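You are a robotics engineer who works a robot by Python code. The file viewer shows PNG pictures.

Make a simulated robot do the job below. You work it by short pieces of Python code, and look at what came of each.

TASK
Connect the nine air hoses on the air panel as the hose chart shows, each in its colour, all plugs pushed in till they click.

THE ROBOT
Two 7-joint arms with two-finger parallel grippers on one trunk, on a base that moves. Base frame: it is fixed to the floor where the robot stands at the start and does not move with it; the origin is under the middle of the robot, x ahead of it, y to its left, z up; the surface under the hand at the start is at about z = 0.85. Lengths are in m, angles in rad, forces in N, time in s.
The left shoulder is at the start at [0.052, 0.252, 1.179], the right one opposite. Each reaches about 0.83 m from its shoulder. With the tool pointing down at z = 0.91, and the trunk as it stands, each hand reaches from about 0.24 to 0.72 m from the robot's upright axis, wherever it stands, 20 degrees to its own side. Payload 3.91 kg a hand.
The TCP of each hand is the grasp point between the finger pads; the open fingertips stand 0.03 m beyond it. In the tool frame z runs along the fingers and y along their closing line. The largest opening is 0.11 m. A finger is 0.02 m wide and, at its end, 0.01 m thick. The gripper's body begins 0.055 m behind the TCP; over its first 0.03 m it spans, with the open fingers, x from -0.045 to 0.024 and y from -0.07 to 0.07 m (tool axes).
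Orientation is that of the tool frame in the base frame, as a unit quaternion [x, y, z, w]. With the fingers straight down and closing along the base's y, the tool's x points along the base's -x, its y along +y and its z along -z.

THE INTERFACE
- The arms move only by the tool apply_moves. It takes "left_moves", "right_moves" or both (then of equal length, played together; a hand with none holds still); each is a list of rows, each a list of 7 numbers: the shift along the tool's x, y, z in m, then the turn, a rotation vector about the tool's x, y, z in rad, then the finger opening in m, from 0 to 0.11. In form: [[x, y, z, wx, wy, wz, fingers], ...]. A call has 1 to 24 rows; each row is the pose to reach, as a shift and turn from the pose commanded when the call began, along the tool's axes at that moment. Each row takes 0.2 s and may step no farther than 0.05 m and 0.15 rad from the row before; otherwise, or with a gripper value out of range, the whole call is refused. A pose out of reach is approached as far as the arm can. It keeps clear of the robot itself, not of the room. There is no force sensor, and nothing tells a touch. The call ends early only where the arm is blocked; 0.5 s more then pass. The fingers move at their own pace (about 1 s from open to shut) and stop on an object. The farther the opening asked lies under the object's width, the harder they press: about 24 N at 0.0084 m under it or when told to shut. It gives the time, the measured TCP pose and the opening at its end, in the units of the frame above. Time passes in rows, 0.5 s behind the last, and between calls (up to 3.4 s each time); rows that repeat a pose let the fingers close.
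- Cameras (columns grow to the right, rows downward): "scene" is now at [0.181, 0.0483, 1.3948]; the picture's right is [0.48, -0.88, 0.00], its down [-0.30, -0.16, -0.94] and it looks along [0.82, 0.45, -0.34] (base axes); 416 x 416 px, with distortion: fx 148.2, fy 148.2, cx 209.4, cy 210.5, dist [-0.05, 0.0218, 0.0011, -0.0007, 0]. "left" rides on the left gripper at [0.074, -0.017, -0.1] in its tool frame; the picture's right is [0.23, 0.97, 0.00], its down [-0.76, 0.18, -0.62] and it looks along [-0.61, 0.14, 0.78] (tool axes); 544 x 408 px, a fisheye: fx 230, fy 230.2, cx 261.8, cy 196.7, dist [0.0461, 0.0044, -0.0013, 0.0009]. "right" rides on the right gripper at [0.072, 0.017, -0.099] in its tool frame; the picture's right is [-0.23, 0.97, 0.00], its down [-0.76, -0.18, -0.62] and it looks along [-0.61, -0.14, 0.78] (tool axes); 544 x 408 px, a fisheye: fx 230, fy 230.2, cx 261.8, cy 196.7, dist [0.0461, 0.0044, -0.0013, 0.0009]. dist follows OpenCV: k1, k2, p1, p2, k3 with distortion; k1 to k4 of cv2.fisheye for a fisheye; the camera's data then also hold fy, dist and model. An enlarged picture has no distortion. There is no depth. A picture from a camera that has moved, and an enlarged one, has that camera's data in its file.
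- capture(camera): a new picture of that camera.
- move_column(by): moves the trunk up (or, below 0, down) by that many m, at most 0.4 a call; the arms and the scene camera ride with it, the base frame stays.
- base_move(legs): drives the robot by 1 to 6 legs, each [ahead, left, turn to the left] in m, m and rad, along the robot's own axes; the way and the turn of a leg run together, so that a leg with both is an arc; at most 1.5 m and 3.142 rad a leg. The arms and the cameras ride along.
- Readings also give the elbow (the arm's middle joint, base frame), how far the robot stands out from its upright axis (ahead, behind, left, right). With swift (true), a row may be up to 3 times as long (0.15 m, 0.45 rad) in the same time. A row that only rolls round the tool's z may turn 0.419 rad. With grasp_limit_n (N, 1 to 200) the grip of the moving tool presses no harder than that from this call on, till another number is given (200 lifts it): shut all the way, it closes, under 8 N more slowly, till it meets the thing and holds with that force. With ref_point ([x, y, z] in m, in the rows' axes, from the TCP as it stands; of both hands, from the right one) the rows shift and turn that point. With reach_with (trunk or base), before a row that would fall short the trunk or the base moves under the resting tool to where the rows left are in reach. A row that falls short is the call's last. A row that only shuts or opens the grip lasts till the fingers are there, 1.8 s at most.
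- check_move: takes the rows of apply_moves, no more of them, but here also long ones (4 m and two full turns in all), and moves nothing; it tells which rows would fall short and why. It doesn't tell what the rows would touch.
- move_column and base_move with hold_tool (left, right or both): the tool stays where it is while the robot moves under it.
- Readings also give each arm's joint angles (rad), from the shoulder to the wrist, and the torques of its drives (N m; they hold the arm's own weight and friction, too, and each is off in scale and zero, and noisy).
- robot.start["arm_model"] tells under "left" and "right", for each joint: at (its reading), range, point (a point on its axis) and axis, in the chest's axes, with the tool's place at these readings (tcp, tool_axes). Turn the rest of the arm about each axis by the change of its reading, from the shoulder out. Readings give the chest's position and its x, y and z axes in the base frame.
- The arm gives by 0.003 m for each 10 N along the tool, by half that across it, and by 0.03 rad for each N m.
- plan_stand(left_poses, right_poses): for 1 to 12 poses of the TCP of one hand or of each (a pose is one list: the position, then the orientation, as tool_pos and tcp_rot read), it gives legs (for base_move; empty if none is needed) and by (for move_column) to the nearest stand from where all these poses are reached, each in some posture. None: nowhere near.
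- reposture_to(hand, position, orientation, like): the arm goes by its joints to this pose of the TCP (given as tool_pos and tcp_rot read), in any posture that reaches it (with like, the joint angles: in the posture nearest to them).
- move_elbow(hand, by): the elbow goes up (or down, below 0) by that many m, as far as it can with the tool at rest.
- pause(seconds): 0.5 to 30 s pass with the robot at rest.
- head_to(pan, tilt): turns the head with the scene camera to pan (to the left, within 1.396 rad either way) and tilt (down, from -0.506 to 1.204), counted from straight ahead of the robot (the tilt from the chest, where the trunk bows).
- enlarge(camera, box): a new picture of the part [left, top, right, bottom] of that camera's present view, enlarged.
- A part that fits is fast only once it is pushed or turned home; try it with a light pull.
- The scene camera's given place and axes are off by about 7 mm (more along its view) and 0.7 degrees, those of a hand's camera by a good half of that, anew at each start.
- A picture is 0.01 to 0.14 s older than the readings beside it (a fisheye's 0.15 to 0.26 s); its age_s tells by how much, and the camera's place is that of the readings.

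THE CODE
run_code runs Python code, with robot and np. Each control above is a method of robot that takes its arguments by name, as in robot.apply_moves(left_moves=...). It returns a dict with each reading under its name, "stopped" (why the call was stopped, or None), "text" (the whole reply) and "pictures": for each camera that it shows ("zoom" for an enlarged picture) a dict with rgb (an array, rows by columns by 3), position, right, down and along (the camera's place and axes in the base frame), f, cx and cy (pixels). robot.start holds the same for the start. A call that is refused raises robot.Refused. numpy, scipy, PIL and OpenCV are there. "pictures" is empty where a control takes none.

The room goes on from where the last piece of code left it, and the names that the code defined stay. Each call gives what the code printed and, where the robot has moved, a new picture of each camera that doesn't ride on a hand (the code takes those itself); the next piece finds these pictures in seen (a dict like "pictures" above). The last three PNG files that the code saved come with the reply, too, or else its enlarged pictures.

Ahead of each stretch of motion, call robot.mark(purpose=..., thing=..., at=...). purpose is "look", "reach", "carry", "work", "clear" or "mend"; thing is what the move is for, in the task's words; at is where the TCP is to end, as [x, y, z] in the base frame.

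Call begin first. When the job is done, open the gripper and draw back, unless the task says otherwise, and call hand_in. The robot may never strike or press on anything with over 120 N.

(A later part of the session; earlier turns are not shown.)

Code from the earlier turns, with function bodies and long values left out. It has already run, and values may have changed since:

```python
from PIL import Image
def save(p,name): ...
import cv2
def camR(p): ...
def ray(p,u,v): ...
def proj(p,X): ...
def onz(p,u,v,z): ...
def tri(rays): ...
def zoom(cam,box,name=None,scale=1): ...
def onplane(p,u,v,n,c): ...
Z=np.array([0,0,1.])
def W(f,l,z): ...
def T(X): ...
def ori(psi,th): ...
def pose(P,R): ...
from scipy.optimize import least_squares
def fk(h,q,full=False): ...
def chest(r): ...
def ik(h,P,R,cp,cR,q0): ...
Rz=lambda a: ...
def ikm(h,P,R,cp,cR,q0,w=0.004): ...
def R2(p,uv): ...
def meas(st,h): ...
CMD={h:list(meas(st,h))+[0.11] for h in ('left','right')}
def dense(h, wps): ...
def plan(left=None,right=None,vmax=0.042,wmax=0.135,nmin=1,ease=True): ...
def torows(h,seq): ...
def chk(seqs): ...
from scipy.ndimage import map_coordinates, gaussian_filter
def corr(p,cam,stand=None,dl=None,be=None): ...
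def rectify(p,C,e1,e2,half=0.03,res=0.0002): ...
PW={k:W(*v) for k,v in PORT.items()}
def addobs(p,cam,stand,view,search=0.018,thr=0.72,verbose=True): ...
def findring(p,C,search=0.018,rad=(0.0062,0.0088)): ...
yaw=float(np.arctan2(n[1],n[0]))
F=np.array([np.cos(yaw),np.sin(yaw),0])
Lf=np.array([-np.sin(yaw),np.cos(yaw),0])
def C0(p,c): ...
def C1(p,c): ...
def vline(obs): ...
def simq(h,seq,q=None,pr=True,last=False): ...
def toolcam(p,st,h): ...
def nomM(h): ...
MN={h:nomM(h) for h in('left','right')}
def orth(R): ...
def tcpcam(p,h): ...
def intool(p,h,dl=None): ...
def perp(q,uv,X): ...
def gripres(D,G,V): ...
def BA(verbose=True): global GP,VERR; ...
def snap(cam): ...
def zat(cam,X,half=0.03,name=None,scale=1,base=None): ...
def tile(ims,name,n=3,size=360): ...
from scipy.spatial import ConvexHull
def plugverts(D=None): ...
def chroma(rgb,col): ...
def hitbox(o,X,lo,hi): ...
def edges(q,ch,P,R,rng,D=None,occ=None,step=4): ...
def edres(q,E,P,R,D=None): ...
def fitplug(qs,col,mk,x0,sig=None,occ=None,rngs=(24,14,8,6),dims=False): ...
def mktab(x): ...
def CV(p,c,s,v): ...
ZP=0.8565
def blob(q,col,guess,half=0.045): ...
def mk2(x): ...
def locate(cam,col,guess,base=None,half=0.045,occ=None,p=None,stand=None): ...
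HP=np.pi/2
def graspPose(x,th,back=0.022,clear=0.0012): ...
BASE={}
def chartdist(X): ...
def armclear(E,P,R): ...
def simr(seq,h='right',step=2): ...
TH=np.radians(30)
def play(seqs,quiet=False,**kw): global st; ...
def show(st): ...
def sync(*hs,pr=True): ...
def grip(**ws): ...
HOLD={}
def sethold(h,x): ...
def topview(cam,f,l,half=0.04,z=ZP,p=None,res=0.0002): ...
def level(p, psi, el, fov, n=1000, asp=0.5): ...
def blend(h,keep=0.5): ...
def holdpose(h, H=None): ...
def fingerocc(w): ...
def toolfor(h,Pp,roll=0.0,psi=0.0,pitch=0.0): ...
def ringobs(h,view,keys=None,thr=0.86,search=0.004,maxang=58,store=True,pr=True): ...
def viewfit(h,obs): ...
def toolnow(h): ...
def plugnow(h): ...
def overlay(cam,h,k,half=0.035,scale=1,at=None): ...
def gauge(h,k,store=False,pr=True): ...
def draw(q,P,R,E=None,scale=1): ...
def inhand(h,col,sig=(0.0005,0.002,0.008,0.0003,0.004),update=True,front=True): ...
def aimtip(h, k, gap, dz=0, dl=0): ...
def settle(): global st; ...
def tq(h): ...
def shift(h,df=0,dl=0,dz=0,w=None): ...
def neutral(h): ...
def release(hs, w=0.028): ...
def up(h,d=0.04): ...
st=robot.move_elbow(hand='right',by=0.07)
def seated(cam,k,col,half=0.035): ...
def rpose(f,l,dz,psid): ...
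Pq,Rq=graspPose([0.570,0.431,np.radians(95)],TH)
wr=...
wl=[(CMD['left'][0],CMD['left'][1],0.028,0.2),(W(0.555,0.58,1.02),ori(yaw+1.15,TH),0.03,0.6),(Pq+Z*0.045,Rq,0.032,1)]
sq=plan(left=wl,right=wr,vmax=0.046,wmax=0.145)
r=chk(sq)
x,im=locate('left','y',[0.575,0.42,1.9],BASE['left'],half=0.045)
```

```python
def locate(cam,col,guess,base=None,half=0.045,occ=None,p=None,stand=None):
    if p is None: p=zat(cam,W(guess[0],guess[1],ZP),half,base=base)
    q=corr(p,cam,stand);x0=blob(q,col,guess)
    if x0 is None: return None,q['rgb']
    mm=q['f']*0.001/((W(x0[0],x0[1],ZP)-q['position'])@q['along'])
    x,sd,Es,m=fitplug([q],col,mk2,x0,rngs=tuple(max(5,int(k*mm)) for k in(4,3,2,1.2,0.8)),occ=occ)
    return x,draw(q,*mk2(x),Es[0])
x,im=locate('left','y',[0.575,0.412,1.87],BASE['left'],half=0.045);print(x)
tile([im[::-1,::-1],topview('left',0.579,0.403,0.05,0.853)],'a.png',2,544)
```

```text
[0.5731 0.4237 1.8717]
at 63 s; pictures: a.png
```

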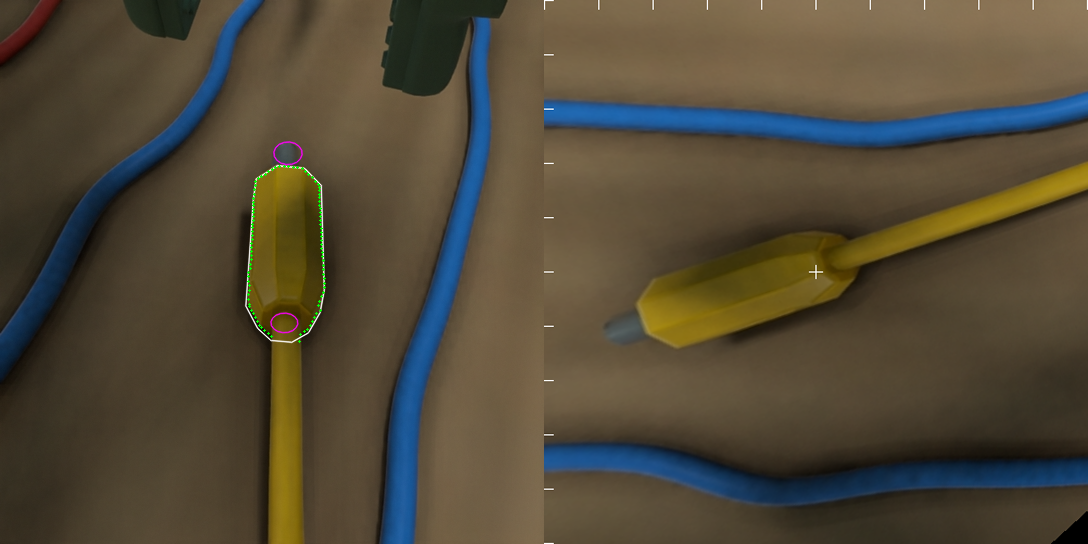

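```python
def descend(xs,ths,ws,backs=None,side=None):
    a={};tg={}
    for h,x in xs.items():
        P,R=graspPose(x,ths[h],back=0.0225,clear=0.0013);P=P+(side or {}).get(h,0)*F;blend(h);tg[h]=P
        a[h]=[(P+Z*0.016,R,ws[h]),(P,R,ws[h])]
    sq=plan(**a,vmax=0.02);play(sq,quiet=True);return tg
c=np.array([x[0],x[1]])-0.019*np.array([np.cos(x[2]),np.sin(x[2])]);a=np.radians(100)
xg=np.r_[c+0.019*np.array([np.cos(a),np.sin(a)]),a]
tg=descend({'left':xg},{'left':TH},{'left':0.025},side={'left':-0.001})
grip(left=0.0);show(st);sync('left');print(T(tg['left']))
sethold('left',xg);tile([inhand('left','y')],'a.png',1,544)
```

```text
t 65.3 stopped: None
left tcp [0.5785 0.3974 0.8822] w 0.0121 elbow [0.423 0.549 1.129] q [ 1.81 -0.31 -1.87  0.73 -1.65  1.8  -0.32] 
right tcp [0.4398 0.18   1.0887] w 0.0258 elbow [ 0.326 -0.054  1.299] q [ 2.49  0.84 -1.84  2.44 -1.63  1.75 -0.84] {'elbow': np.float64(0.301), 'fore': np.float64(0.26), 'hand': np.float64(0.164)}
left cam-tcp [0.5791 0.3946 0.8828] vs aim mm [-0.4 -1.3  0.5] mrad [ 2.9 -4.2 -0.3] | vs true [-0.3 -1.7  0.8] [ 4.9 -4.3  1.5]
[0.5794 0.3958 0.8823]
left hold [-0.0126  0.0377  0.5258]
left hold [-0.0129  0.0375  0.5256  0.     -0.0001] n 19 med 0.23 tip shift (plug axes, mm) [0.15 0.03 0.29]
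at 65 s; pictures: scene, a.png
```

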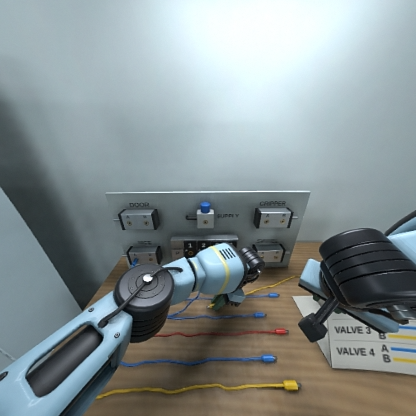

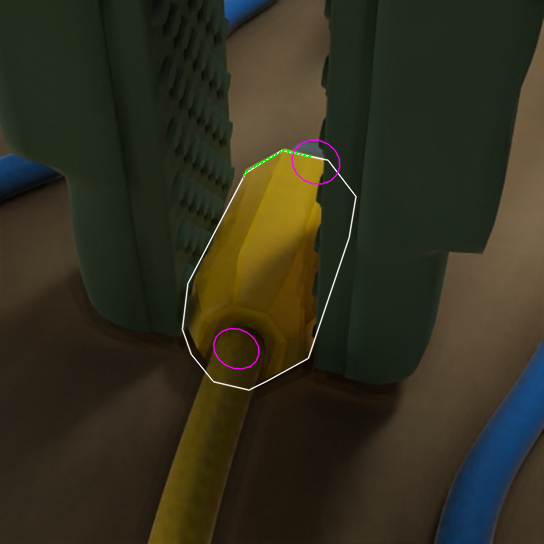

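```python
blend('left')
def lifted(h,f,l,dz,psi):
    return toolfor(h,W(f,l,ZP+dz),psi=psi)+(0,)
sq=plan(left=[lifted('left',0.572,0.46,0.022,np.radians(97)),lifted('left',0.575,0.60,0.03,HP),lifted('left',0.578,0.73,0.03,HP)],vmax=0.035)
robot.mark(purpose='carry',thing='yellow hose out from behind the chart',at=sq['left'][-1][0].tolist())
r=chk(sq);play(sq);settle();sync()
def tablemap(cam='scene',box=None,name='a.png',f=(0.30,0.76),l=(-0.05,0.9),z=0.853,res=0.0009):
    b=snap(cam);q=corr(b,cam)
    ls=np.arange(l[1],l[0],-res);fs=np.arange(f[1],f[0],-res);A,B=np.meshgrid(ls,fs)
    X=A.reshape(-1,1)*Lf+B.reshape(-1,1)*F+Z*z;out=np.zeros((len(X),3));uv=proj(q,X);H,Wd=b['rgb'].shape[:2]
    vis=(uv[:,0]>=0)&(uv[:,0]<Wd)&(uv[:,1]>=0)&(uv[:,1]<H)&((X-q['position'])@q['along']>0.02)
    lo=uv[vis].min(0);hi=uv[vis].max(0);n=int(np.ceil((hi[0]-lo[0])/130));m=int(np.ceil((hi[1]-lo[1])/130))
    for c in range(3): out[vis,c]=map_coordinates(b['rgb'][:,:,c].astype(float),[uv[vis,1],uv[vis,0]],order=1)
    if cam=='scene':
      for i in range(n):
        for j in range(m):
            bx=[lo[0]+(hi[0]-lo[0])*i/n,lo[1]+(hi[1]-lo[1])*j/m,lo[0]+(hi[0]-lo[0])*(i+1)/n,lo[1]+(hi[1]-lo[1])*(j+1)/m]
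            p=corr(zoom(cam,bx),cam);u=proj(p,X);h_,w_=p['rgb'].shape[:2];ok=(u[:,0]>=0)&(u[:,0]<w_-1)&(u[:,1]>=0)&(u[:,1]<h_-1)&((X-p['position'])@p['along']>0.02)
            for c in range(3): out[ok,c]=map_coordinates(p['rgb'][:,:,c].astype(float),[u[ok,1],u[ok,0]],order=1)
    im=np.ascontiguousarray(out.reshape(A.shape+(3,)).astype(np.uint8))
    for v in np.arange(np.ceil(l[0]*10)/10,l[1],0.1): j=int((l[1]-v)/res);cv2.line(im,(j,0),(j,10),(255,255,255),1);cv2.putText(im,'%.1f'%v,(j-12,24),0,0.45,(255,255,255),1)
    for v in np.arange(np.ceil(f[0]*20)/20,f[1],0.05): j=int((f[1]-v)/res);cv2.line(im,(0,j),(10,j),(255,255,255),1);cv2.putText(im,'%.2f'%v,(12,j+4),0,0.45,(255,255,255),1)
    Image.fromarray(im).save(name)
tablemap()
Image.fromarray(BASE['right']['rgb'][::-1,::-1]).resize((1088,816),Image.LANCZOS).save('b.png')
```

```text
12 rows: every row is in reach
t 68.1 stopped: None
left tcp [0.5771 0.7014 0.9145] w 0.0121 elbow [0.417 0.844 1.186] q [ 2.04  0.61 -1.99  1.69 -1.78  1.66 -0.45] 
right tcp [0.4398 0.1802 1.0888] w 0.0258 elbow [ 0.328 -0.055  1.3  ] q [ 2.49  0.84 -1.84  2.44 -1.63  1.75 -0.84] {'elbow': np.float64(0.3), 'fore': np.float64(0.259), 'hand': np.float64(0.164)}
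left cam-tcp [0.5763 0.701  0.915 ] vs aim mm [-1.7  0.9  2.5] mrad [-3.8 -0.4  6.9] | vs true [-2.2  0.   3.6] [-1.3 -2.5  7.6]
right cam-tcp [0.4411 0.1771 1.0892] vs aim mm [0.  0.1 0. ] mrad [-0.1  0.1  0. ] | vs true [ 1.1 -2.9 -0.8] [-2.2 -0.8 -1.8]
at 69 s; pictures: scene, a.png, b.png
```

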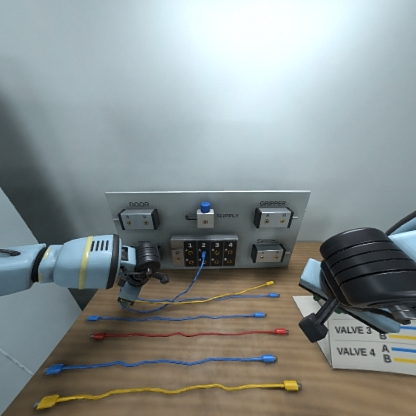

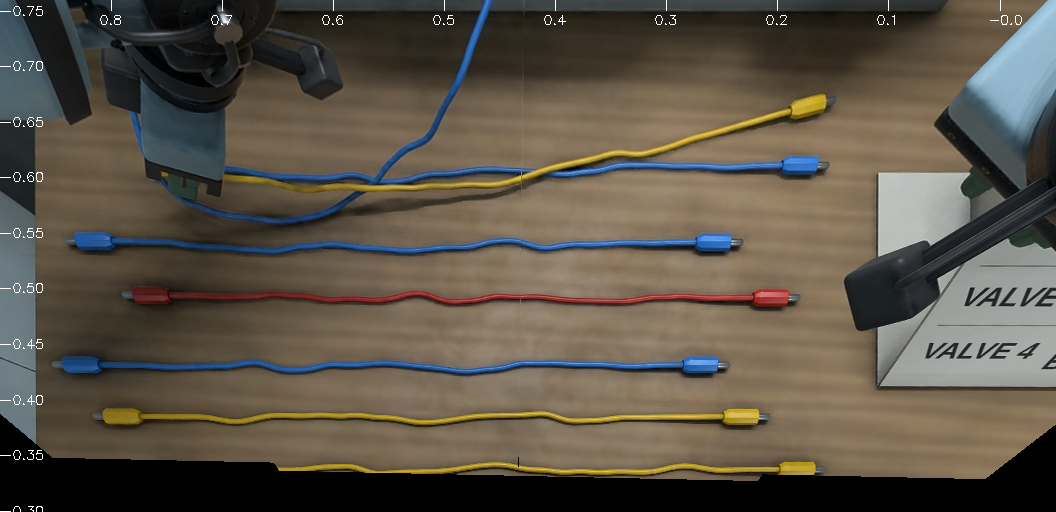

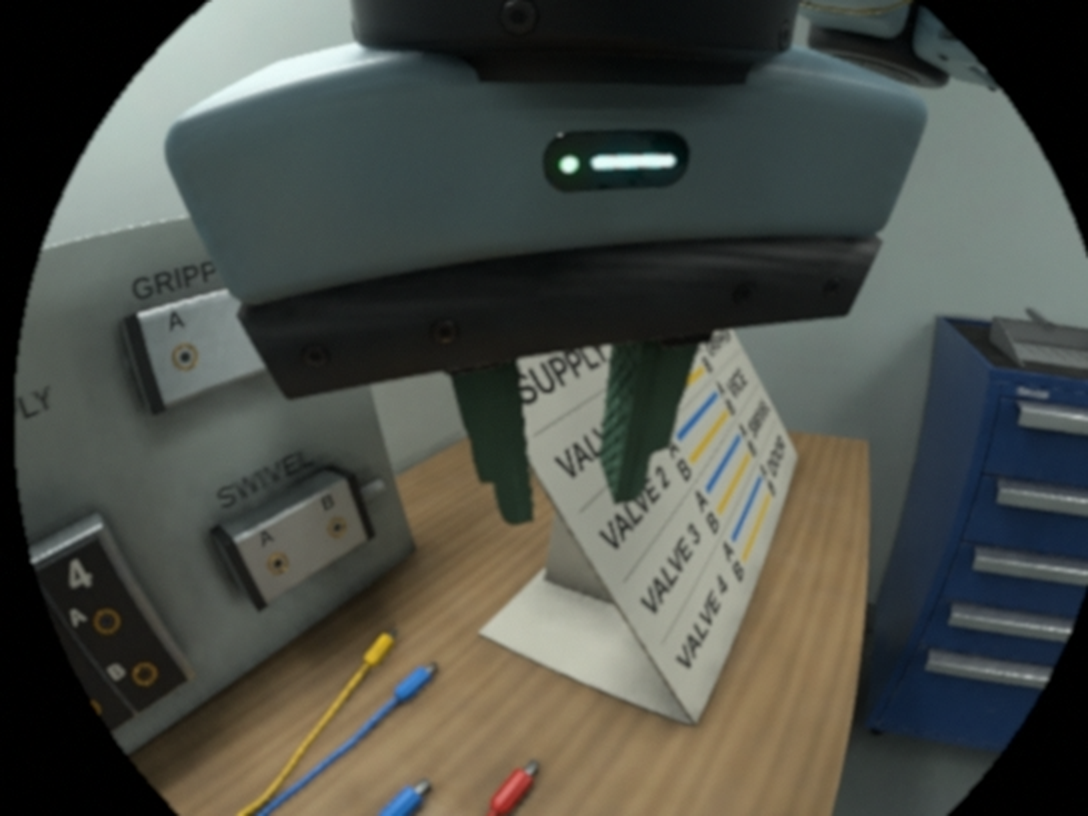

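```python
T35=np.radians(35)
blend('left');blend('right')
Pq,Rq=graspPose([0.644,0.242,np.radians(-75)],T35)
sq=plan(left=[lifted('left',0.578,0.815,0.03,HP)+(0.7,),lifted('left',0.578,0.815,0.03,HP)+(1,)],right=[(W(0.545,0.26,1.0),ori(yaw-1.1,np.radians(33)),0.025),(Pq+Z*0.045,Rq,0.024)])
robot.mark(purpose='reach',thing='yellow hose, right plug',at=Pq.tolist())
r=chk(sq);simr(sq['right']+[(Pq,Rq,0)]);play(sq);settle();sync()
x,im=locate('right','y',[0.64,0.257,-1.3],BASE['right'],half=0.045);print(x)
tile([im[::-1,::-1],topview('right',x[0]-0.022*np.cos(x[2]),x[1]-0.022*np.sin(x[2]),0.05,0.853)],'a.png',2,544)
```

```text
8 rows: every row is in reach
[0.455 0.196 1.077] [ 2.45  0.76 -1.86  2.38 -1.65  1.75 -0.77] 0.0 [ 0.346 -0.032  1.296] {'elbow': np.float64(0.283), 'fore': np.float64(0.244), 'hand': np.float64(0.159)}
[0.501 0.238 1.037] [ 2.33  0.54 -1.91  2.15 -1.7   1.73 -0.64] 0.0 [0.396 0.028 1.28 ] {'elbow': np.float64(0.236), 'fore': np.float64(0.2), 'hand': np.float64(0.162)}
[0.561 0.264 0.987] [ 2.2   0.37 -1.97  1.82 -1.75  1.7  -0.6 ] 0.0 [0.428 0.081 1.246] {'elbow': np.float64(0.189), 'fore': np.float64(0.158), 'hand': np.float64(0.185)}
[0.616 0.273 0.942] [ 2.08  0.23 -2.    1.48 -1.78  1.66 -0.65] 0.0 [0.444 0.124 1.209] {'elbow': np.float64(0.153), 'fore': np.float64(0.133), 'hand': np.float64(0.218)}
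[0.636 0.272 0.882] [ 1.96  0.16 -2.05  1.28 -1.83  1.58 -0.67] 0.0 [0.448 0.148 1.168] {'elbow': np.float64(0.132), 'fore': np.float64(0.12), 'hand': np.float64(0.244)}
t 71.4 stopped: None
left tcp [0.585  0.7757 0.9185] w 0.0121 elbow [0.387 0.891 1.198] q [ 2.06  0.78 -2.03  1.71 -1.86  1.6  -0.6 ] 
right tcp [0.6369 0.2737 0.9261] w 0.0242 elbow [0.446 0.145 1.193] q [ 2.03  0.18 -2.01  1.33 -1.79  1.64 -0.69] {'elbow': np.float64(0.146), 'fore': np.float64(0.131), 'hand': np.float64(0.233)}
left cam-tcp [0.5847 0.7752 0.9183] vs aim mm [ 6.6 -9.8  5.8] mrad [ -7.4 -17.  -20.2] | vs true [ 5.2 -9.8  7.6] [ -8.1 -18.2 -16.4]
right cam-tcp [0.6352 0.2728 0.9268] vs aim mm [-0.8  0.8  0.3] mrad [2.6 0.7 6.2] | vs true [-0.1 -1.  -0.2] [1.5 0.3 5.3]
[ 0.6452  0.2317 -1.4309]
at 72 s; pictures: scene, a.png
```

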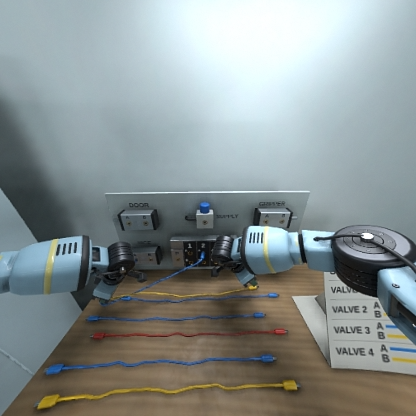

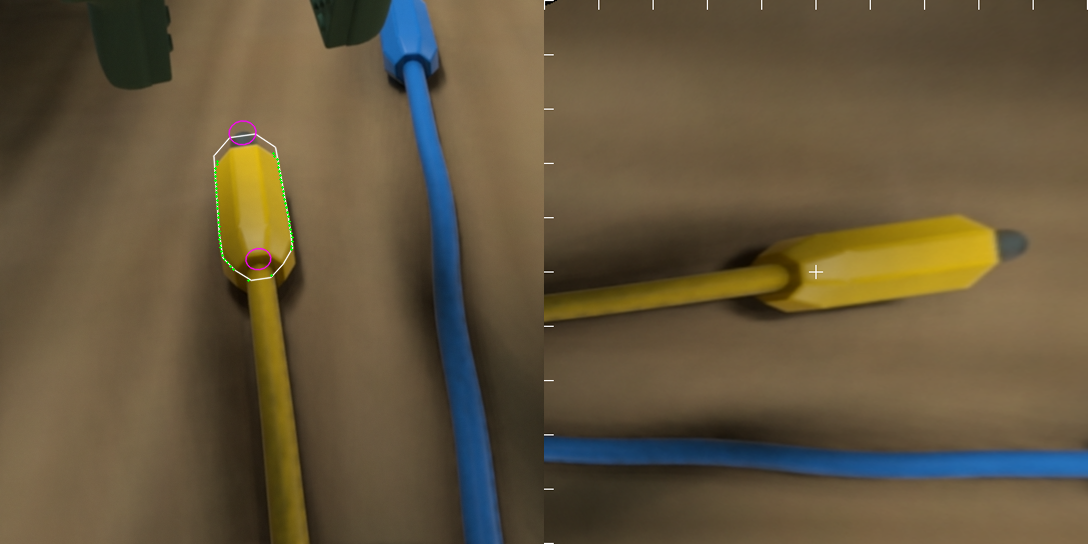

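```python
p=zoom('scene',[70,225,220,325],'a.png',2)
Image.fromarray(BASE['left']['rgb'][::-1,::-1]).resize((1088,816),Image.LANCZOS).save('b.png')
p=zoom('scene',[85,265,135,315],'c.png',2)
```

```text
at 72 s; pictures: a.png, b.png, c.png
```

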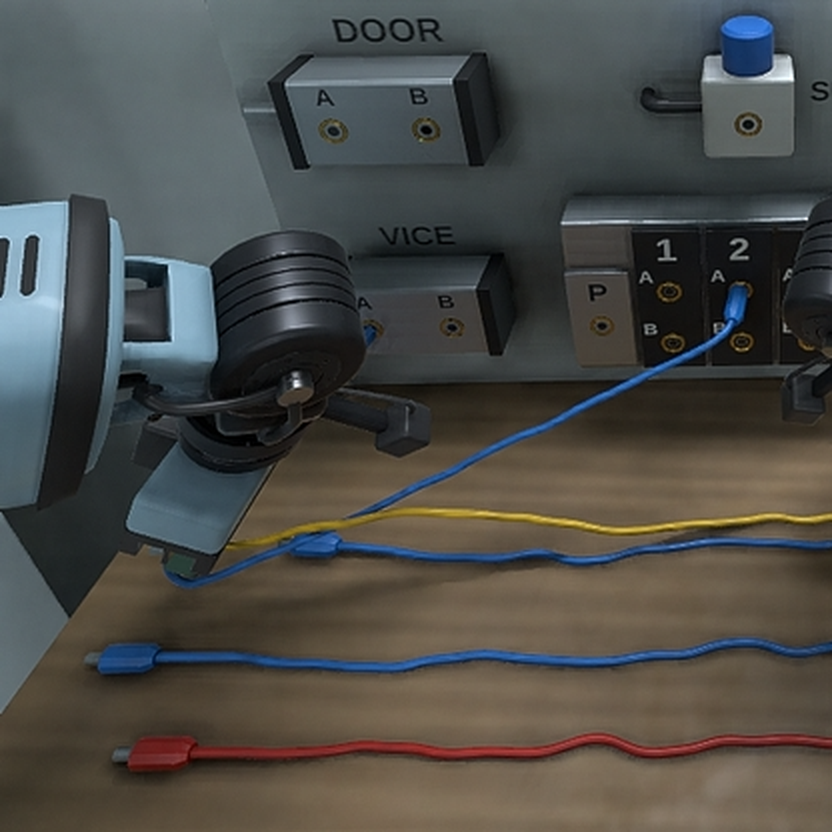

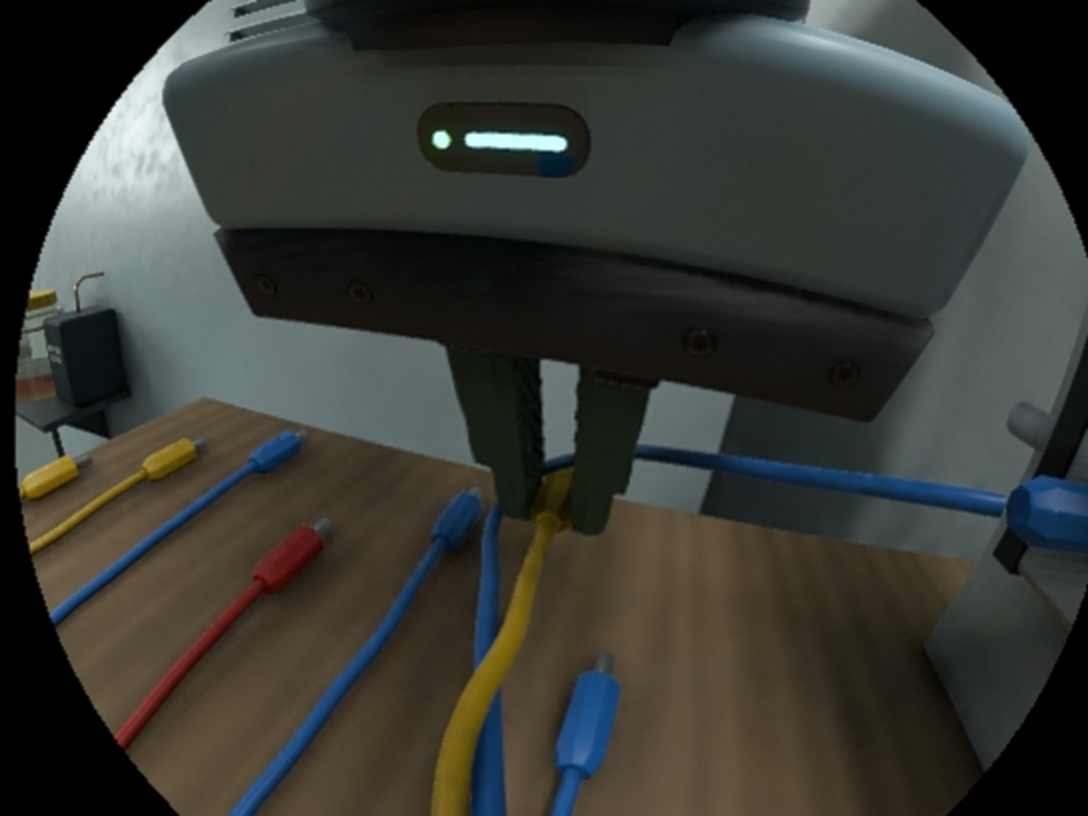

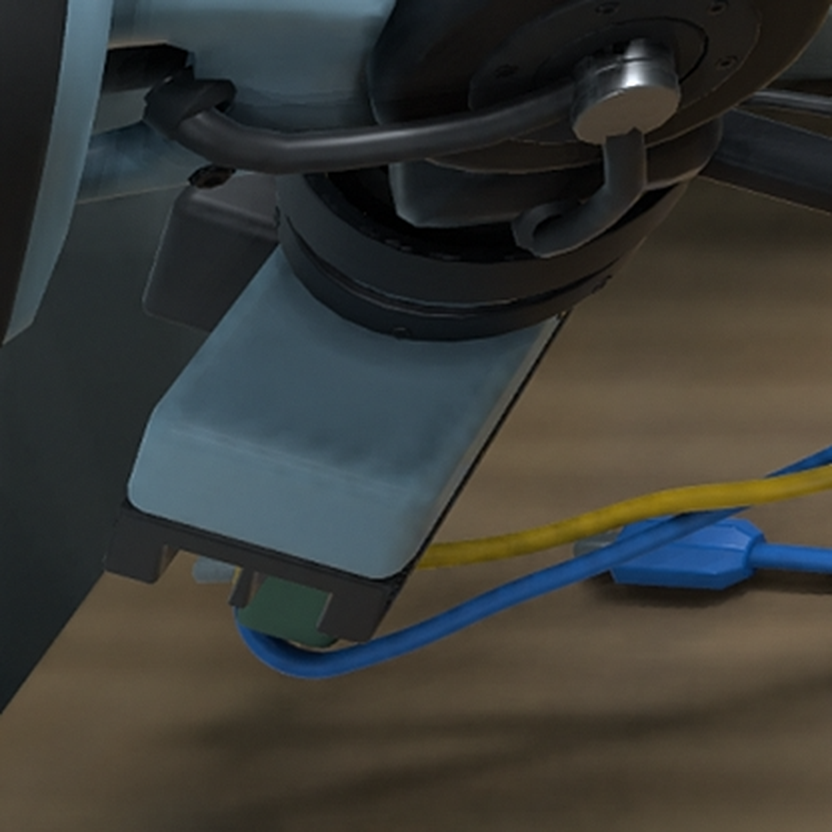

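```python
def fitplug(qs,col,mk,x0,sig=None,occ=None,rngs=(24,14,8,6),bias=False):
    chs=[chroma(q['rgb'],col) for q in qs];x00=np.array(x0,float);n=len(x0);x=np.r_[x00,0.]
    for rng in rngs:
        P,R=mk(x[:n]);Es=[edges(q,ch,P,R,rng,None,occ) for q,ch in zip(qs,chs)]
        def res(y):
            P,R=mk(y[:n]);r=[edres(q,E,P,R)+y[n]*1000 for q,E in zip(qs,Es)]+[[y[n]/(0.003 if bias else 1e-5)]]
            if sig is not None: r.append((y[:n]-x00)/sig)
            return np.concatenate(r)
        s=least_squares(res,x,x_scale=0.001,loss='soft_l1' if rng>8 else 'cauchy',f_scale=max(1.0,rng/5));x=s.x
    sd=np.sqrt(np.diag(np.linalg.pinv(s.jac.T@s.jac)))
    return x[:n],sd[:n],Es,np.median(np.abs(s.fun))
def locate(cam,col,guess,base=None,half=0.045,occ=None,p=None,stand=None):
    if p is None: p=zat(cam,W(guess[0],guess[1],ZP),half,base=base)
    q=corr(p,cam,stand);x0=blob(q,col,guess)
    if x0 is None: return None,q['rgb']
    mm=q['f']*0.001/((W(x0[0],x0[1],ZP)-q['position'])@q['along'])
    x,sd,Es,m=fitplug([q],col,mk2,x0,rngs=tuple(max(5,int(k*mm)) for k in(4,3,2,1.2,0.8)),occ=occ,bias=True)
    return x,draw(q,*mk2(x),Es[0])
x,im=locate('right','y',[0.643,0.25,-1.43],BASE['right'],half=0.045);print(x)
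tile([im[::-1,::-1]],'a.png',1,544)
P,R=graspPose(x,T35);print([T(P+R@np.array([-0.03,y,-0.055])) for y in(-0.057,0.057)])
```

```text
[ 0.6452  0.2321 -1.4292]
[array([0.5834, 0.2616, 0.9438]), array([0.6962, 0.2777, 0.9438])]
at 72 s; pictures: a.png
```

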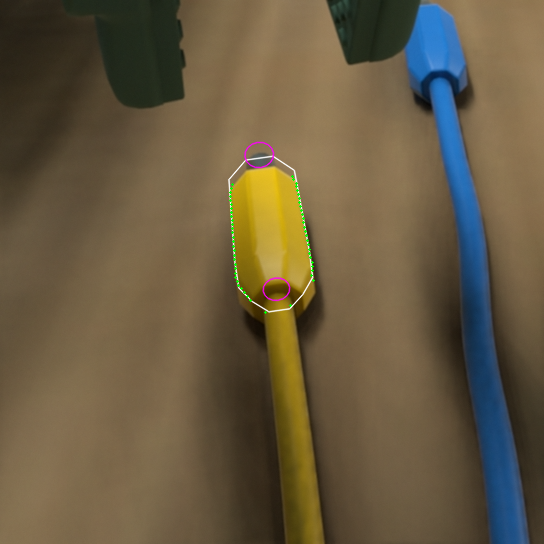

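```python
p=zat('right',W(0.643,0.25,ZP),0.045,base=BASE['right']);q=corr(p,'right');x0=blob(q,'y',[0.643,0.25,-1.43]);print(x0)
ch=chroma(q['rgb'],'y');E=edges(q,ch,*mk2(x0),18)
tile([draw(q,*mk2(x0),E)[::-1,::-1],np.stack([(ch+60)]*3,-1)[::-1,::-1]],'a.png',2,544);print(edres(q,E,*mk2(x0)).round(0))
```

```text
[np.float64(0.6466090750537307), np.float64(0.22432871415068686), np.float64(-1.4106166937518507)]
[  6.  16.  15.  10.   6.   2.   2.   2.   1.   1.   1.   0.   0.   0.   0.  -0.  -0.  -1.  -1.  -1.  -1.  -2.  -6. -10. -15. -16. -16. -14. -10.
  -6.  -2.   0.  -0.  -0.  -0.  -1.  -1.  -1.  -1.  -1.  -1.  -1.  -1.  -0.  -0.   1.   1.   3.   6.  11.  15.  -4.  -0.]
at 72 s; pictures: a.png
```

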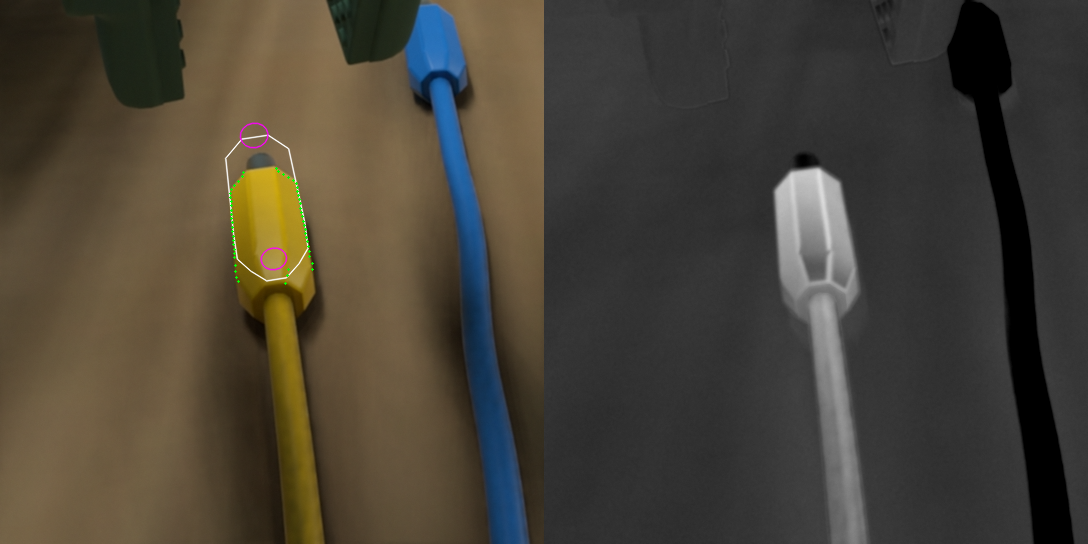

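```python
def locate(cam,col,guess,base=None,half=0.045,occ=None,p=None,stand=None):
    if p is None: p=zat(cam,W(guess[0],guess[1],ZP),half,base=base)
    q=corr(p,cam,stand);x0=blob(q,col,guess)
    if x0 is None: return None,q['rgb']
    mm=q['f']*0.001/((W(x0[0],x0[1],ZP)-q['position'])@q['along'])
    ch=gaussian_filter(chroma(q['rgb'],col),1);md=np.median(ch);m=np.clip((ch-md)/(0.45*(np.percentile(ch,99.5)-md)),0,1)*2-1;best=None
    for s in np.arange(-0.016,0.0161,0.001):
        y=[x0[0]+s*np.cos(x0[2]),x0[1]+s*np.sin(x0[2]),x0[2]];P,R=mk2(y);uv=proj(q,P+plugverts()@R.T)
        mk=np.zeros(ch.shape,np.uint8);cv2.fillConvexPoly(mk,np.round(uv[ConvexHull(uv).vertices]).astype(np.int32),1);sc=m[mk>0].sum()
        if best is None or sc>best[0]: best=(sc,y)
    x,sd,Es,m=fitplug([q],col,mk2,best[1],rngs=tuple(max(5,int(k*mm)) for k in(3,2,1.2,0.8)),occ=occ,bias=True)
    return x,draw(q,*mk2(x),Es[0])
x,im=locate('right','y',[0.643,0.25,-1.43],BASE['right'],half=0.045);print(x)
P,R=graspPose(x,T35,back=0.0225,clear=0.0013);blend('right');neutral('left')
robot.mark(purpose='mend',thing='blue loop caught on the left fingers; yellow hose, right plug',at=P.tolist())
sq=plan(left=[shift('left',0.004,-0.035,0)],right=[(P+Z*0.016,R,0.024),(P,R,0.024)],vmax=0.02)
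play(sq,quiet=True);grip(right=0.0);show(st);sync();print(T(P))
sethold('right',x)
tile([im[::-1,::-1],inhand('right','y'),inhand('left','y',update=False),BASE['left']['rgb'][::-1,::-1][:,68:476]],'a.png',2,544)
```

```text
[ 0.6447  0.2358 -1.4285]
t 74.1 stopped: None
left tcp [0.5839 0.7507 0.9143] w 0.0121 elbow [0.4   0.874 1.192] q [ 2.04  0.7  -2.01  1.68 -1.83  1.63 -0.55] 
right tcp [0.6412 0.2665 0.8804] w 0.0037 elbow [0.45  0.155 1.163] q [ 1.93  0.13 -2.03  1.17 -1.79  1.62 -0.64] {'elbow': np.float64(0.131), 'fore': np.float64(0.12), 'hand': np.float64(0.246)}
left cam-tcp [0.5838 0.7491 0.9137] vs aim mm [ 0.3 -0.9  2.9] mrad [ 1.  -4.   3.3] | vs true [ 0.3 -0.9  2.9] [ 1.  -4.   3.3]
right cam-tcp [0.6403 0.264  0.8803] vs aim mm [ 0.1 -3.  -1.3] mrad [-2.5  0.5 -4. ] | vs true [ 0.1 -3.5 -1.4] [-1.7  0.7 -1.4]
[0.6402 0.267  0.8816]
right hold [-0.0096  0.0359  0.6133]
right hold [-0.0096  0.0359  0.6133  0.      0.    ] n 0 med 0.0 tip shift (plug axes, mm) [-0.  0. -0.]
left hold [-0.0128  0.0376  0.5258 -0.0018  0.    ] n 13 med 0.57 tip shift (plug axes, mm) [-0.05 -1.84 -0.09]
at 74 s; pictures: scene, a.png
```

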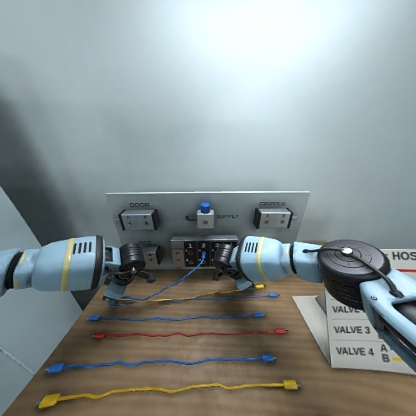

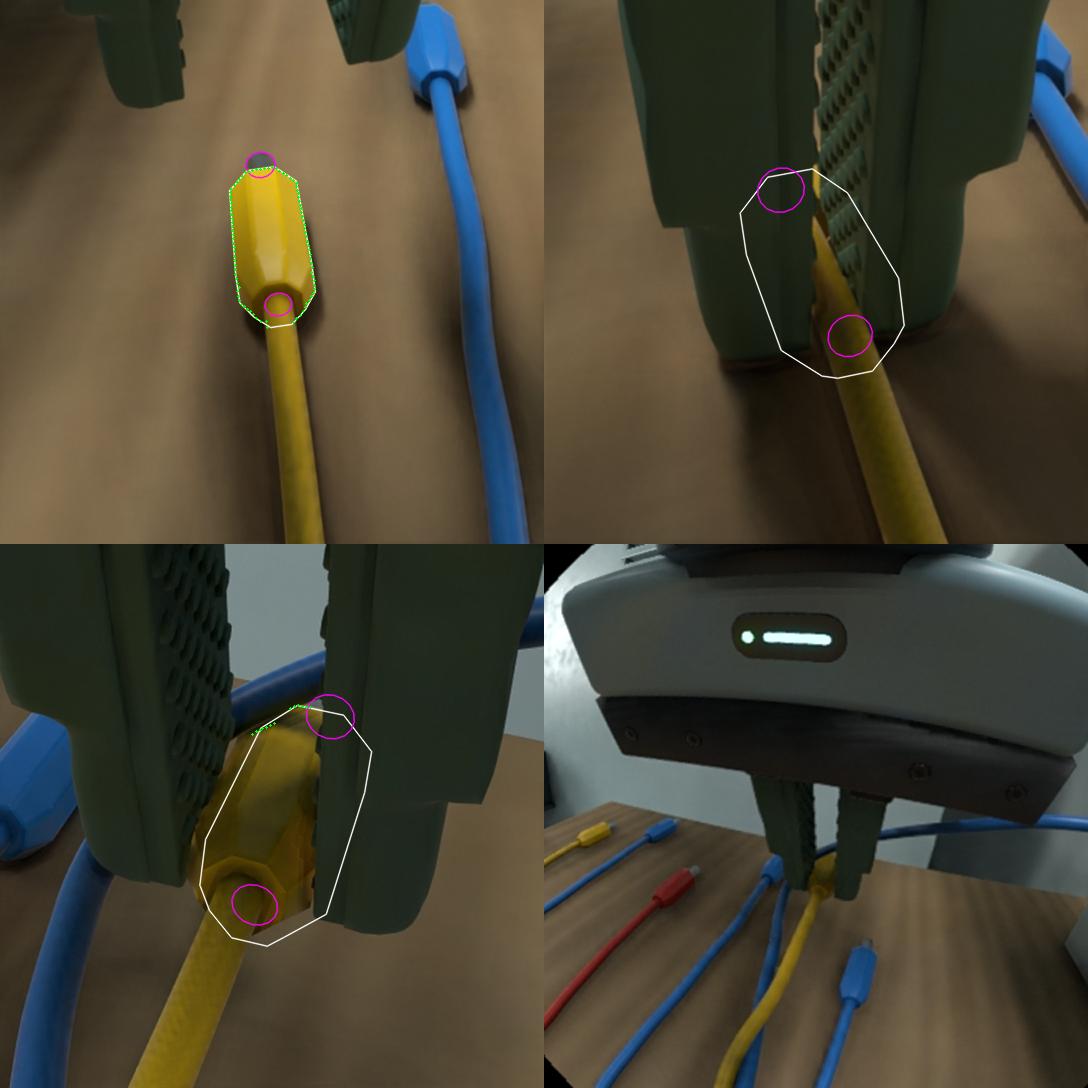

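```python
blend('left');P0,R0=plugnow('left')
sq=plan(left=[toolfor('left',W(0.585,0.655,0.884),psi=HP,pitch=np.radians(20))+(0,)],vmax=0.025)
robot.mark(purpose='mend',thing='blue loop caught on the left fingers',at=sq['left'][-1][0].tolist())
r=chk(sq);play(sq);settle();sync()
p=zoom('scene',[70,225,270,335],'a.png',2)
tile([BASE['left']['rgb'][::-1,::-1][:,68:476],BASE['right']['rgb'][::-1,::-1][:,68:476]],'b.png',2,544)
```

```text
6 rows: every row is in reach
t 75.8 stopped: None
left tcp [0.5836 0.6356 0.9186] w 0.0121 elbow [0.415 0.848 1.181] q [ 1.98  0.62 -1.84  1.67 -1.65  1.47 -0.5 ] 
right tcp [0.6412 0.2666 0.8804] w 0.0037 elbow [0.45  0.155 1.163] q [ 1.93  0.13 -2.03  1.17 -1.79  1.62 -0.64] {'elbow': np.float64(0.131), 'fore': np.float64(0.12), 'hand': np.float64(0.246)}
left cam-tcp [0.5841 0.6348 0.9181] vs aim mm [-1.  -0.9 -0.6] mrad [-1.7  2.1 -0.5] | vs true [-0.6 -1.4  0.8] [-1.2  0.1  1.2]
right cam-tcp [0.6403 0.264  0.8803] vs aim mm [0.  0.1 0. ] mrad [-1.  -0.2  0. ] | vs true [ 0.1 -3.4 -1.4] [-2.7  0.4 -1.3]
at 76 s; pictures: scene, a.png, b.png
```

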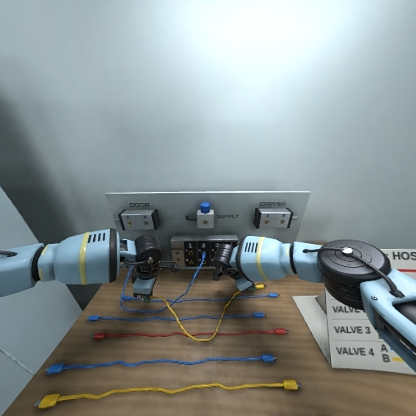

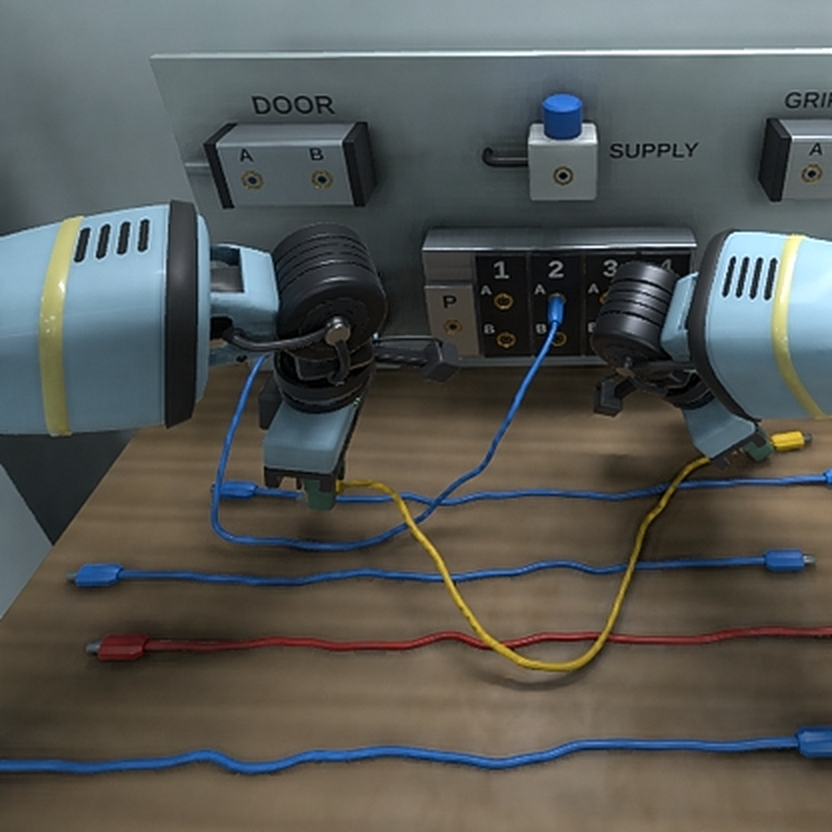

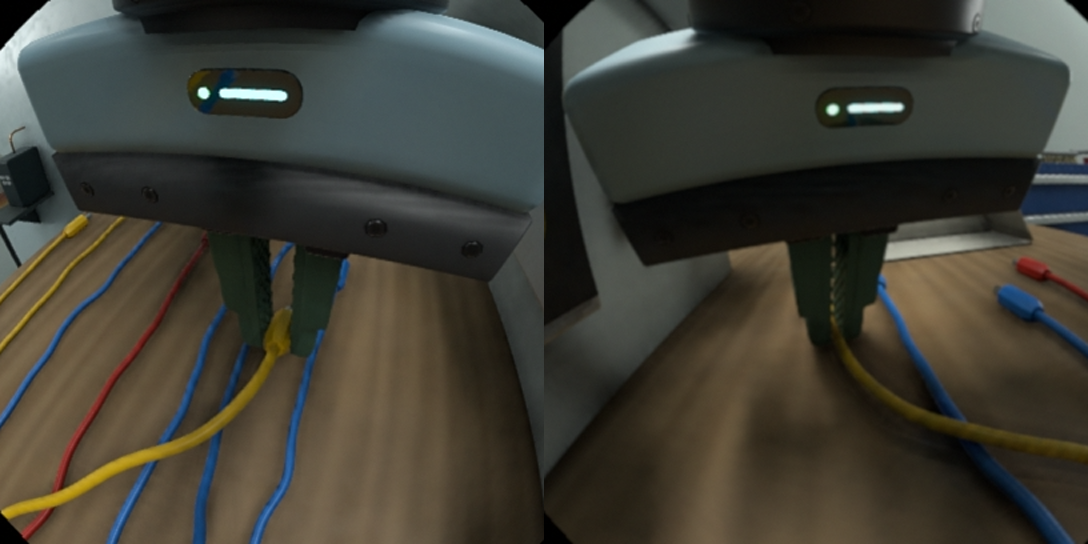

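```python
blend('left')
sq=plan(left=[toolfor('left',W(0.578,0.66,0.94),psi=HP,pitch=np.radians(10))+(0,),toolfor('left',W(0.565,0.735,0.985),psi=HP-0.25,pitch=np.radians(-4))+(0,)],vmax=0.03)
robot.mark(purpose='mend',thing='yellow hose, right plug gripped by its tube',at=graspPose([0.648,0.21,-1.43],T35)[0].tolist())
r=chk(sq);play(sq,quiet=True);grip(right=0.024);settle();show(st);sync()
x,im=locate('right','y',[0.648,0.225,-1.43],BASE['right'],half=0.04,occ=None);print(x)
xs,ims=locate('scene','y',[0.648,0.225,-1.43]);print(xs)
tile([im[::-1,::-1],ims],'a.png',2,544)
```

```text
6 rows: every row is in reach
t 79.0 stopped: None
left tcp [0.5576 0.7042 1.0105] w 0.0121 elbow [0.397 0.866 1.248] q [ 2.24  0.68 -1.97  1.92 -1.78  1.79 -0.61] 
right tcp [0.6413 0.2666 0.8804] w 0.0235 elbow [0.448 0.154 1.162] q [ 1.93  0.13 -2.03  1.18 -1.79  1.62 -0.64] {'elbow': np.float64(0.132), 'fore': np.float64(0.12), 'hand': np.float64(0.246)}
left cam-tcp [0.5572 0.7024 1.012 ] vs aim mm [-0.  -1.8  3.1] mrad [0.8 1.5 2. ] | vs true [-0.4 -2.5  3.5] [0.2 1.5 2.6]
right cam-tcp [0.6404 0.264  0.8804] vs aim mm [ 0.1 -0.   0. ] mrad [-0.3 -0.2  0.6] | vs true [ 0.2 -3.4 -1.3] [-3.   0.3 -0.7]
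[ 0.6502  0.2051 -1.3364]
[ 0.6512  0.206  -1.3361]
at 79 s; pictures: scene, a.png
```

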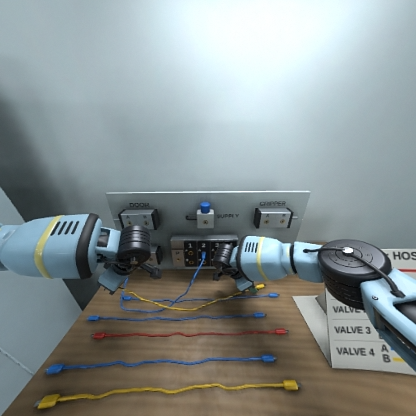

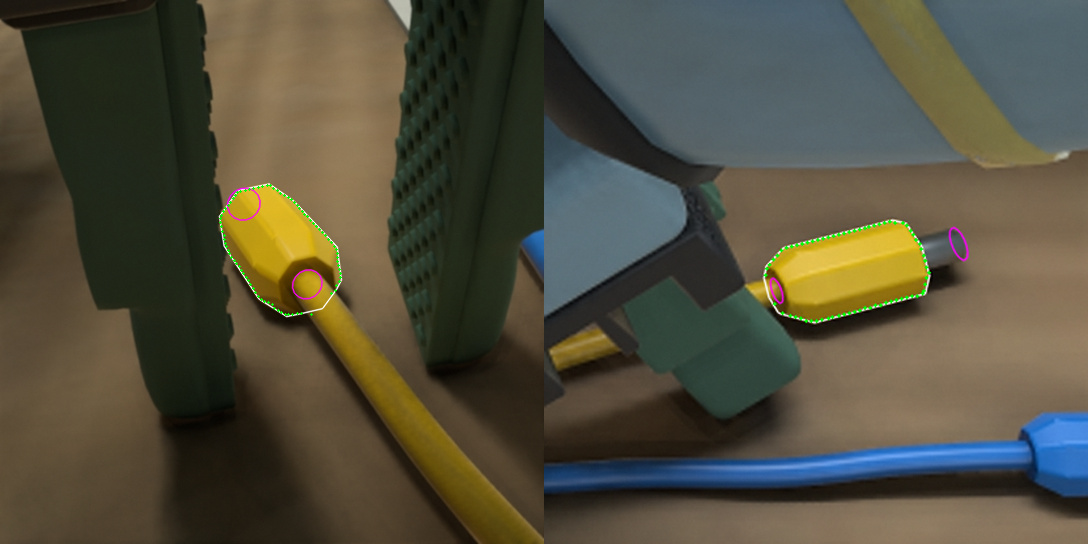

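```python
x=(x+xs)/2
P,R=graspPose(x,T35,back=0.0225,clear=0.0013);blend('right',0.8)
print([T(P+R@np.array([-0.03,y,-0.055])) for y in(-0.057,0.057)])
sq=plan(right=[((P+CMD['right'][0])/2+Z*0.003,R,0.024),(P,R,0.024)],vmax=0.012)
play(sq,quiet=True);grip(right=0.0);settle();show(st);sync();print(T(P))
sethold('right',x)
tile([inhand('right','y'),inhand('left','y',update=False,front=False,sig=(0.0005,0.002,0.2,0.0002,0.002))],'a.png',2,544)
```

```text
[array([0.5863, 0.2297, 0.9439]), array([0.6972, 0.2562, 0.9439])]
t 81.3 stopped: None
left tcp [0.5575 0.7043 1.0103] w 0.0121 elbow [0.397 0.866 1.248] q [ 2.24  0.68 -1.97  1.92 -1.78  1.79 -0.61] 
right tcp [0.6427 0.2374 0.8807] w 0.012 elbow [0.444 0.127 1.174] q [ 1.96  0.22 -2.05  1.29 -1.84  1.56 -0.7 ] {'elbow': np.float64(0.134), 'fore': np.float64(0.106), 'hand': np.float64(0.222)}
left cam-tcp [0.5572 0.7024 1.0119] vs aim mm [-0.   0.  -0.1] mrad [ 0.   0.1 -0. ] | vs true [-0.4 -2.5  3.4] [0.2 1.6 2.6]
right cam-tcp [0.6421 0.2356 0.8809] vs aim mm [-1.3 -0.6 -0.8] mrad [ 3.8 -0.4  0.7] | vs true [-1.2 -3.3 -1.8] [ 1.4 -0.2  0.1]
[0.6434 0.2362 0.8816]
right hold [-0.0118  0.0378  0.6073]
right hold [-0.0112  0.0382  0.6072  0.     -0.    ] n 19 med 0.15 tip shift (plug axes, mm) [-0.27  0.01 -0.64]
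left hold [-0.0129  0.0376  0.5574  0.0001  0.0172] n 43 med 0.57 tip shift (plug axes, mm) [-0.03  0.25 -0.39]
at 81 s; pictures: scene, a.png
```

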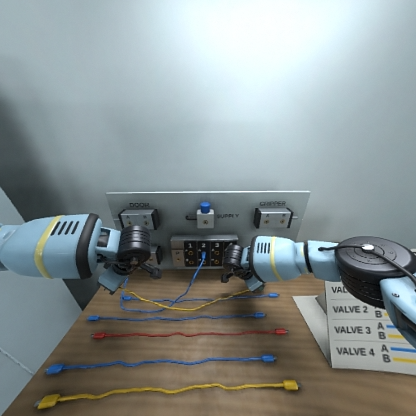

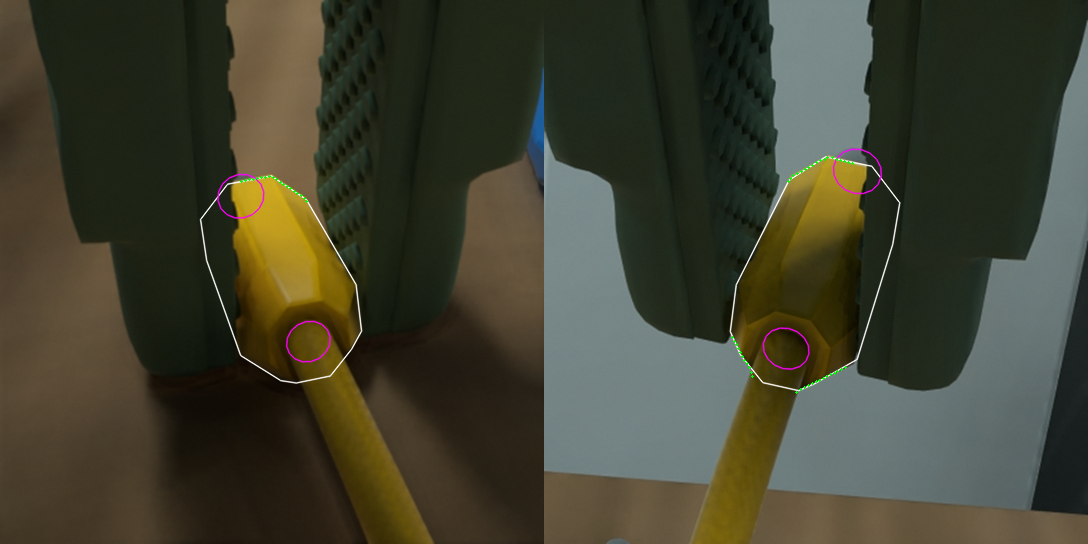

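```python
HOLD['left']=np.array([-0.0129,0.0376,0.545,0,0])
DONE={'vA':'b','2A':'b'}
def bodypts(h,w):
    pts=[[x,y,z] for x in(-0.03,0.024) for y in(-0.057,-0.028,0,0.028,0.057) for z in(-0.055,-0.085,-0.105)]+[[-0.045,y,z] for y in(-0.025,0.025) for z in(-0.06,-0.09,-0.125)]
    c=MN[h][0];Rc=MN[h][1];pts+=[list(c+Rc@np.array([a,b,d])) for a in(-0.018,0.018) for b in(-0.018,0.018) for d in(0.002,-0.035)]
    pts+=[[x,s*(w/2+0.012),z] for x in(-0.01,0.01) for s in(-1,1) for z in(0.03,0.0,-0.03)]
    return np.array(pts)
def hazards(sq):
    for h,seq in sq.items():
        mF=(-1,0);mz=(9,0);mp=(9,0,'');mc=(9,0)
        for i,(P,R,w) in enumerate(seq):
            X=P+bodypts(h,max(w,0.012))@R.T;t=np.c_[X@F,X@Lf,X[:,2]]
            mF=max(mF,(t[:,0].max(),i));mz=min(mz,(t[:,2].min(),i));mc=min(mc,(min(chartdist(x) for x in X[::3]),i))
            for k in DONE:
                Y=(np.array([PW[k]-F*s for s in(0.005,0.015,0.028)])-P)@R;wv=max(w,0.012)
                for lo,hi in (([-0.03,-0.057,-0.11],[0.024,0.057,-0.055]),([-0.01,wv/2,-0.055],[0.01,wv/2+0.015,0.03]),([-0.01,-wv/2-0.015,-0.055],[0.01,-wv/2,0.03]),(MN[h][0]-[0.015,0.022,0.035],MN[h][0]+[0.035,0.022,0.015])):
                    d=np.linalg.norm(np.maximum(np.maximum(np.array(lo)-Y,Y-np.array(hi)),0),axis=1).min()-0.0065;mp=min(mp,(d,i,k))
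        print(h,'maxF %.3f@%d minz %.3f@%d plug %.3f@%d %s chart %.3f@%d'%(mF+mz+mp+mc),'rows',len(seq))
for h in('left','right'): blend(h,0.3)
RO=np.radians(40)
wl=[toolfor('left',W(0.60,0.695,0.975),psi=0.65)+(0,0.5),toolfor('left',PW['vB']-F*0.028)+(0,1)]
wr=[(CMD['right'][0]+W(-0.008,0.012,0.03),CMD['right'][1],0,0.12),toolfor('right',W(0.635,0.345,0.94),psi=-0.55,roll=0.45)+(0,0.58),toolfor('right',PW['2B']-F*0.028-Lf*0.03,roll=RO,psi=-0.1)+(0,0.87),toolfor('right',PW['2B']-F*0.026,roll=RO)+(0,1)]
sq=plan(left=wl,right=wr);r=chk(sq);hazards(sq);simr(sq['right'],step=3);simr(sq['left'],'left',6)
```

```text
19 rows: every row is in reach
left maxF 0.676@18 minz 0.946@18 plug 0.033@18 vA chart 0.441@4 rows 19
right maxF 0.695@0 minz 0.861@0 plug 0.018@18 2A chart 0.152@4 rows 19
[0.641 0.241 0.891] [ 1.98  0.23 -2.05  1.31 -1.83  1.58 -0.69] 0.0 [0.445 0.123 1.176] {'elbow': np.float64(0.135), 'fore': np.float64(0.106), 'hand': np.float64(0.22)}
[0.632 0.256 0.919] [ 2.04  0.26 -2.03  1.44 -1.84  1.58 -0.66] 0.0 [0.443 0.114 1.197] {'elbow': np.float64(0.147), 'fore': np.float64(0.118), 'hand': np.float64(0.215)}
[0.615 0.294 0.945] [ 2.12  0.33 -2.02  1.74 -2.01  1.45 -0.62] 0.0 [0.435 0.09  1.223] {'elbow': np.float64(0.169), 'fore': np.float64(0.138), 'hand': np.float64(0.219)}
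[0.603 0.342 0.962] [ 2.15  0.38 -2.02  1.94 -2.27  1.28 -0.62] 0.0 [0.429 0.076 1.229] {'elbow': np.float64(0.176), 'fore': np.float64(0.151), 'hand': np.float64(0.239)}
[0.626 0.377 0.957] [ 2.09  0.44 -2.02  1.9  -2.47  0.94 -0.74] 0.0 [0.425 0.057 1.212] {'elbow': np.float64(0.17), 'fore': np.float64(0.132), 'hand': np.float64(0.226)}
[0.65  0.406 0.952] [ 2.04  0.44 -2.02  1.76 -2.53  0.59 -0.87] 0.0 [0.425 0.055 1.196] {'elbow': np.float64(0.161), 'fore': np.float64(0.11), 'hand': np.float64(0.206)}
[0.653 0.43  0.952] [ 2.07  0.38 -2.05  1.7  -2.47  0.49 -0.94] 0.0 [0.432 0.074 1.203] {'elbow': np.float64(0.159), 'fore': np.float64(0.114), 'hand': np.float64(0.22)}
[0.557 0.702 1.009] [ 2.24  0.69 -1.97  1.94 -1.79  1.77 -0.64] 0.0 [0.395 0.868 1.247] 
[0.566 0.683 1.005] [ 2.25  0.73 -1.98  2.05 -1.93  1.61 -0.94] 0.0 [0.386 0.88  1.248] 
[0.601 0.669 0.992] [ 2.24  0.8  -2.01  2.04 -2.06  1.31 -1.43] 0.0 [0.373 0.899 1.241] 
[0.652 0.661 0.977] [ 2.2   0.8  -2.02  1.86 -2.02  1.03 -1.88] 0.0 [0.376 0.897 1.23 ]
at 81 s; pictures: scene
```

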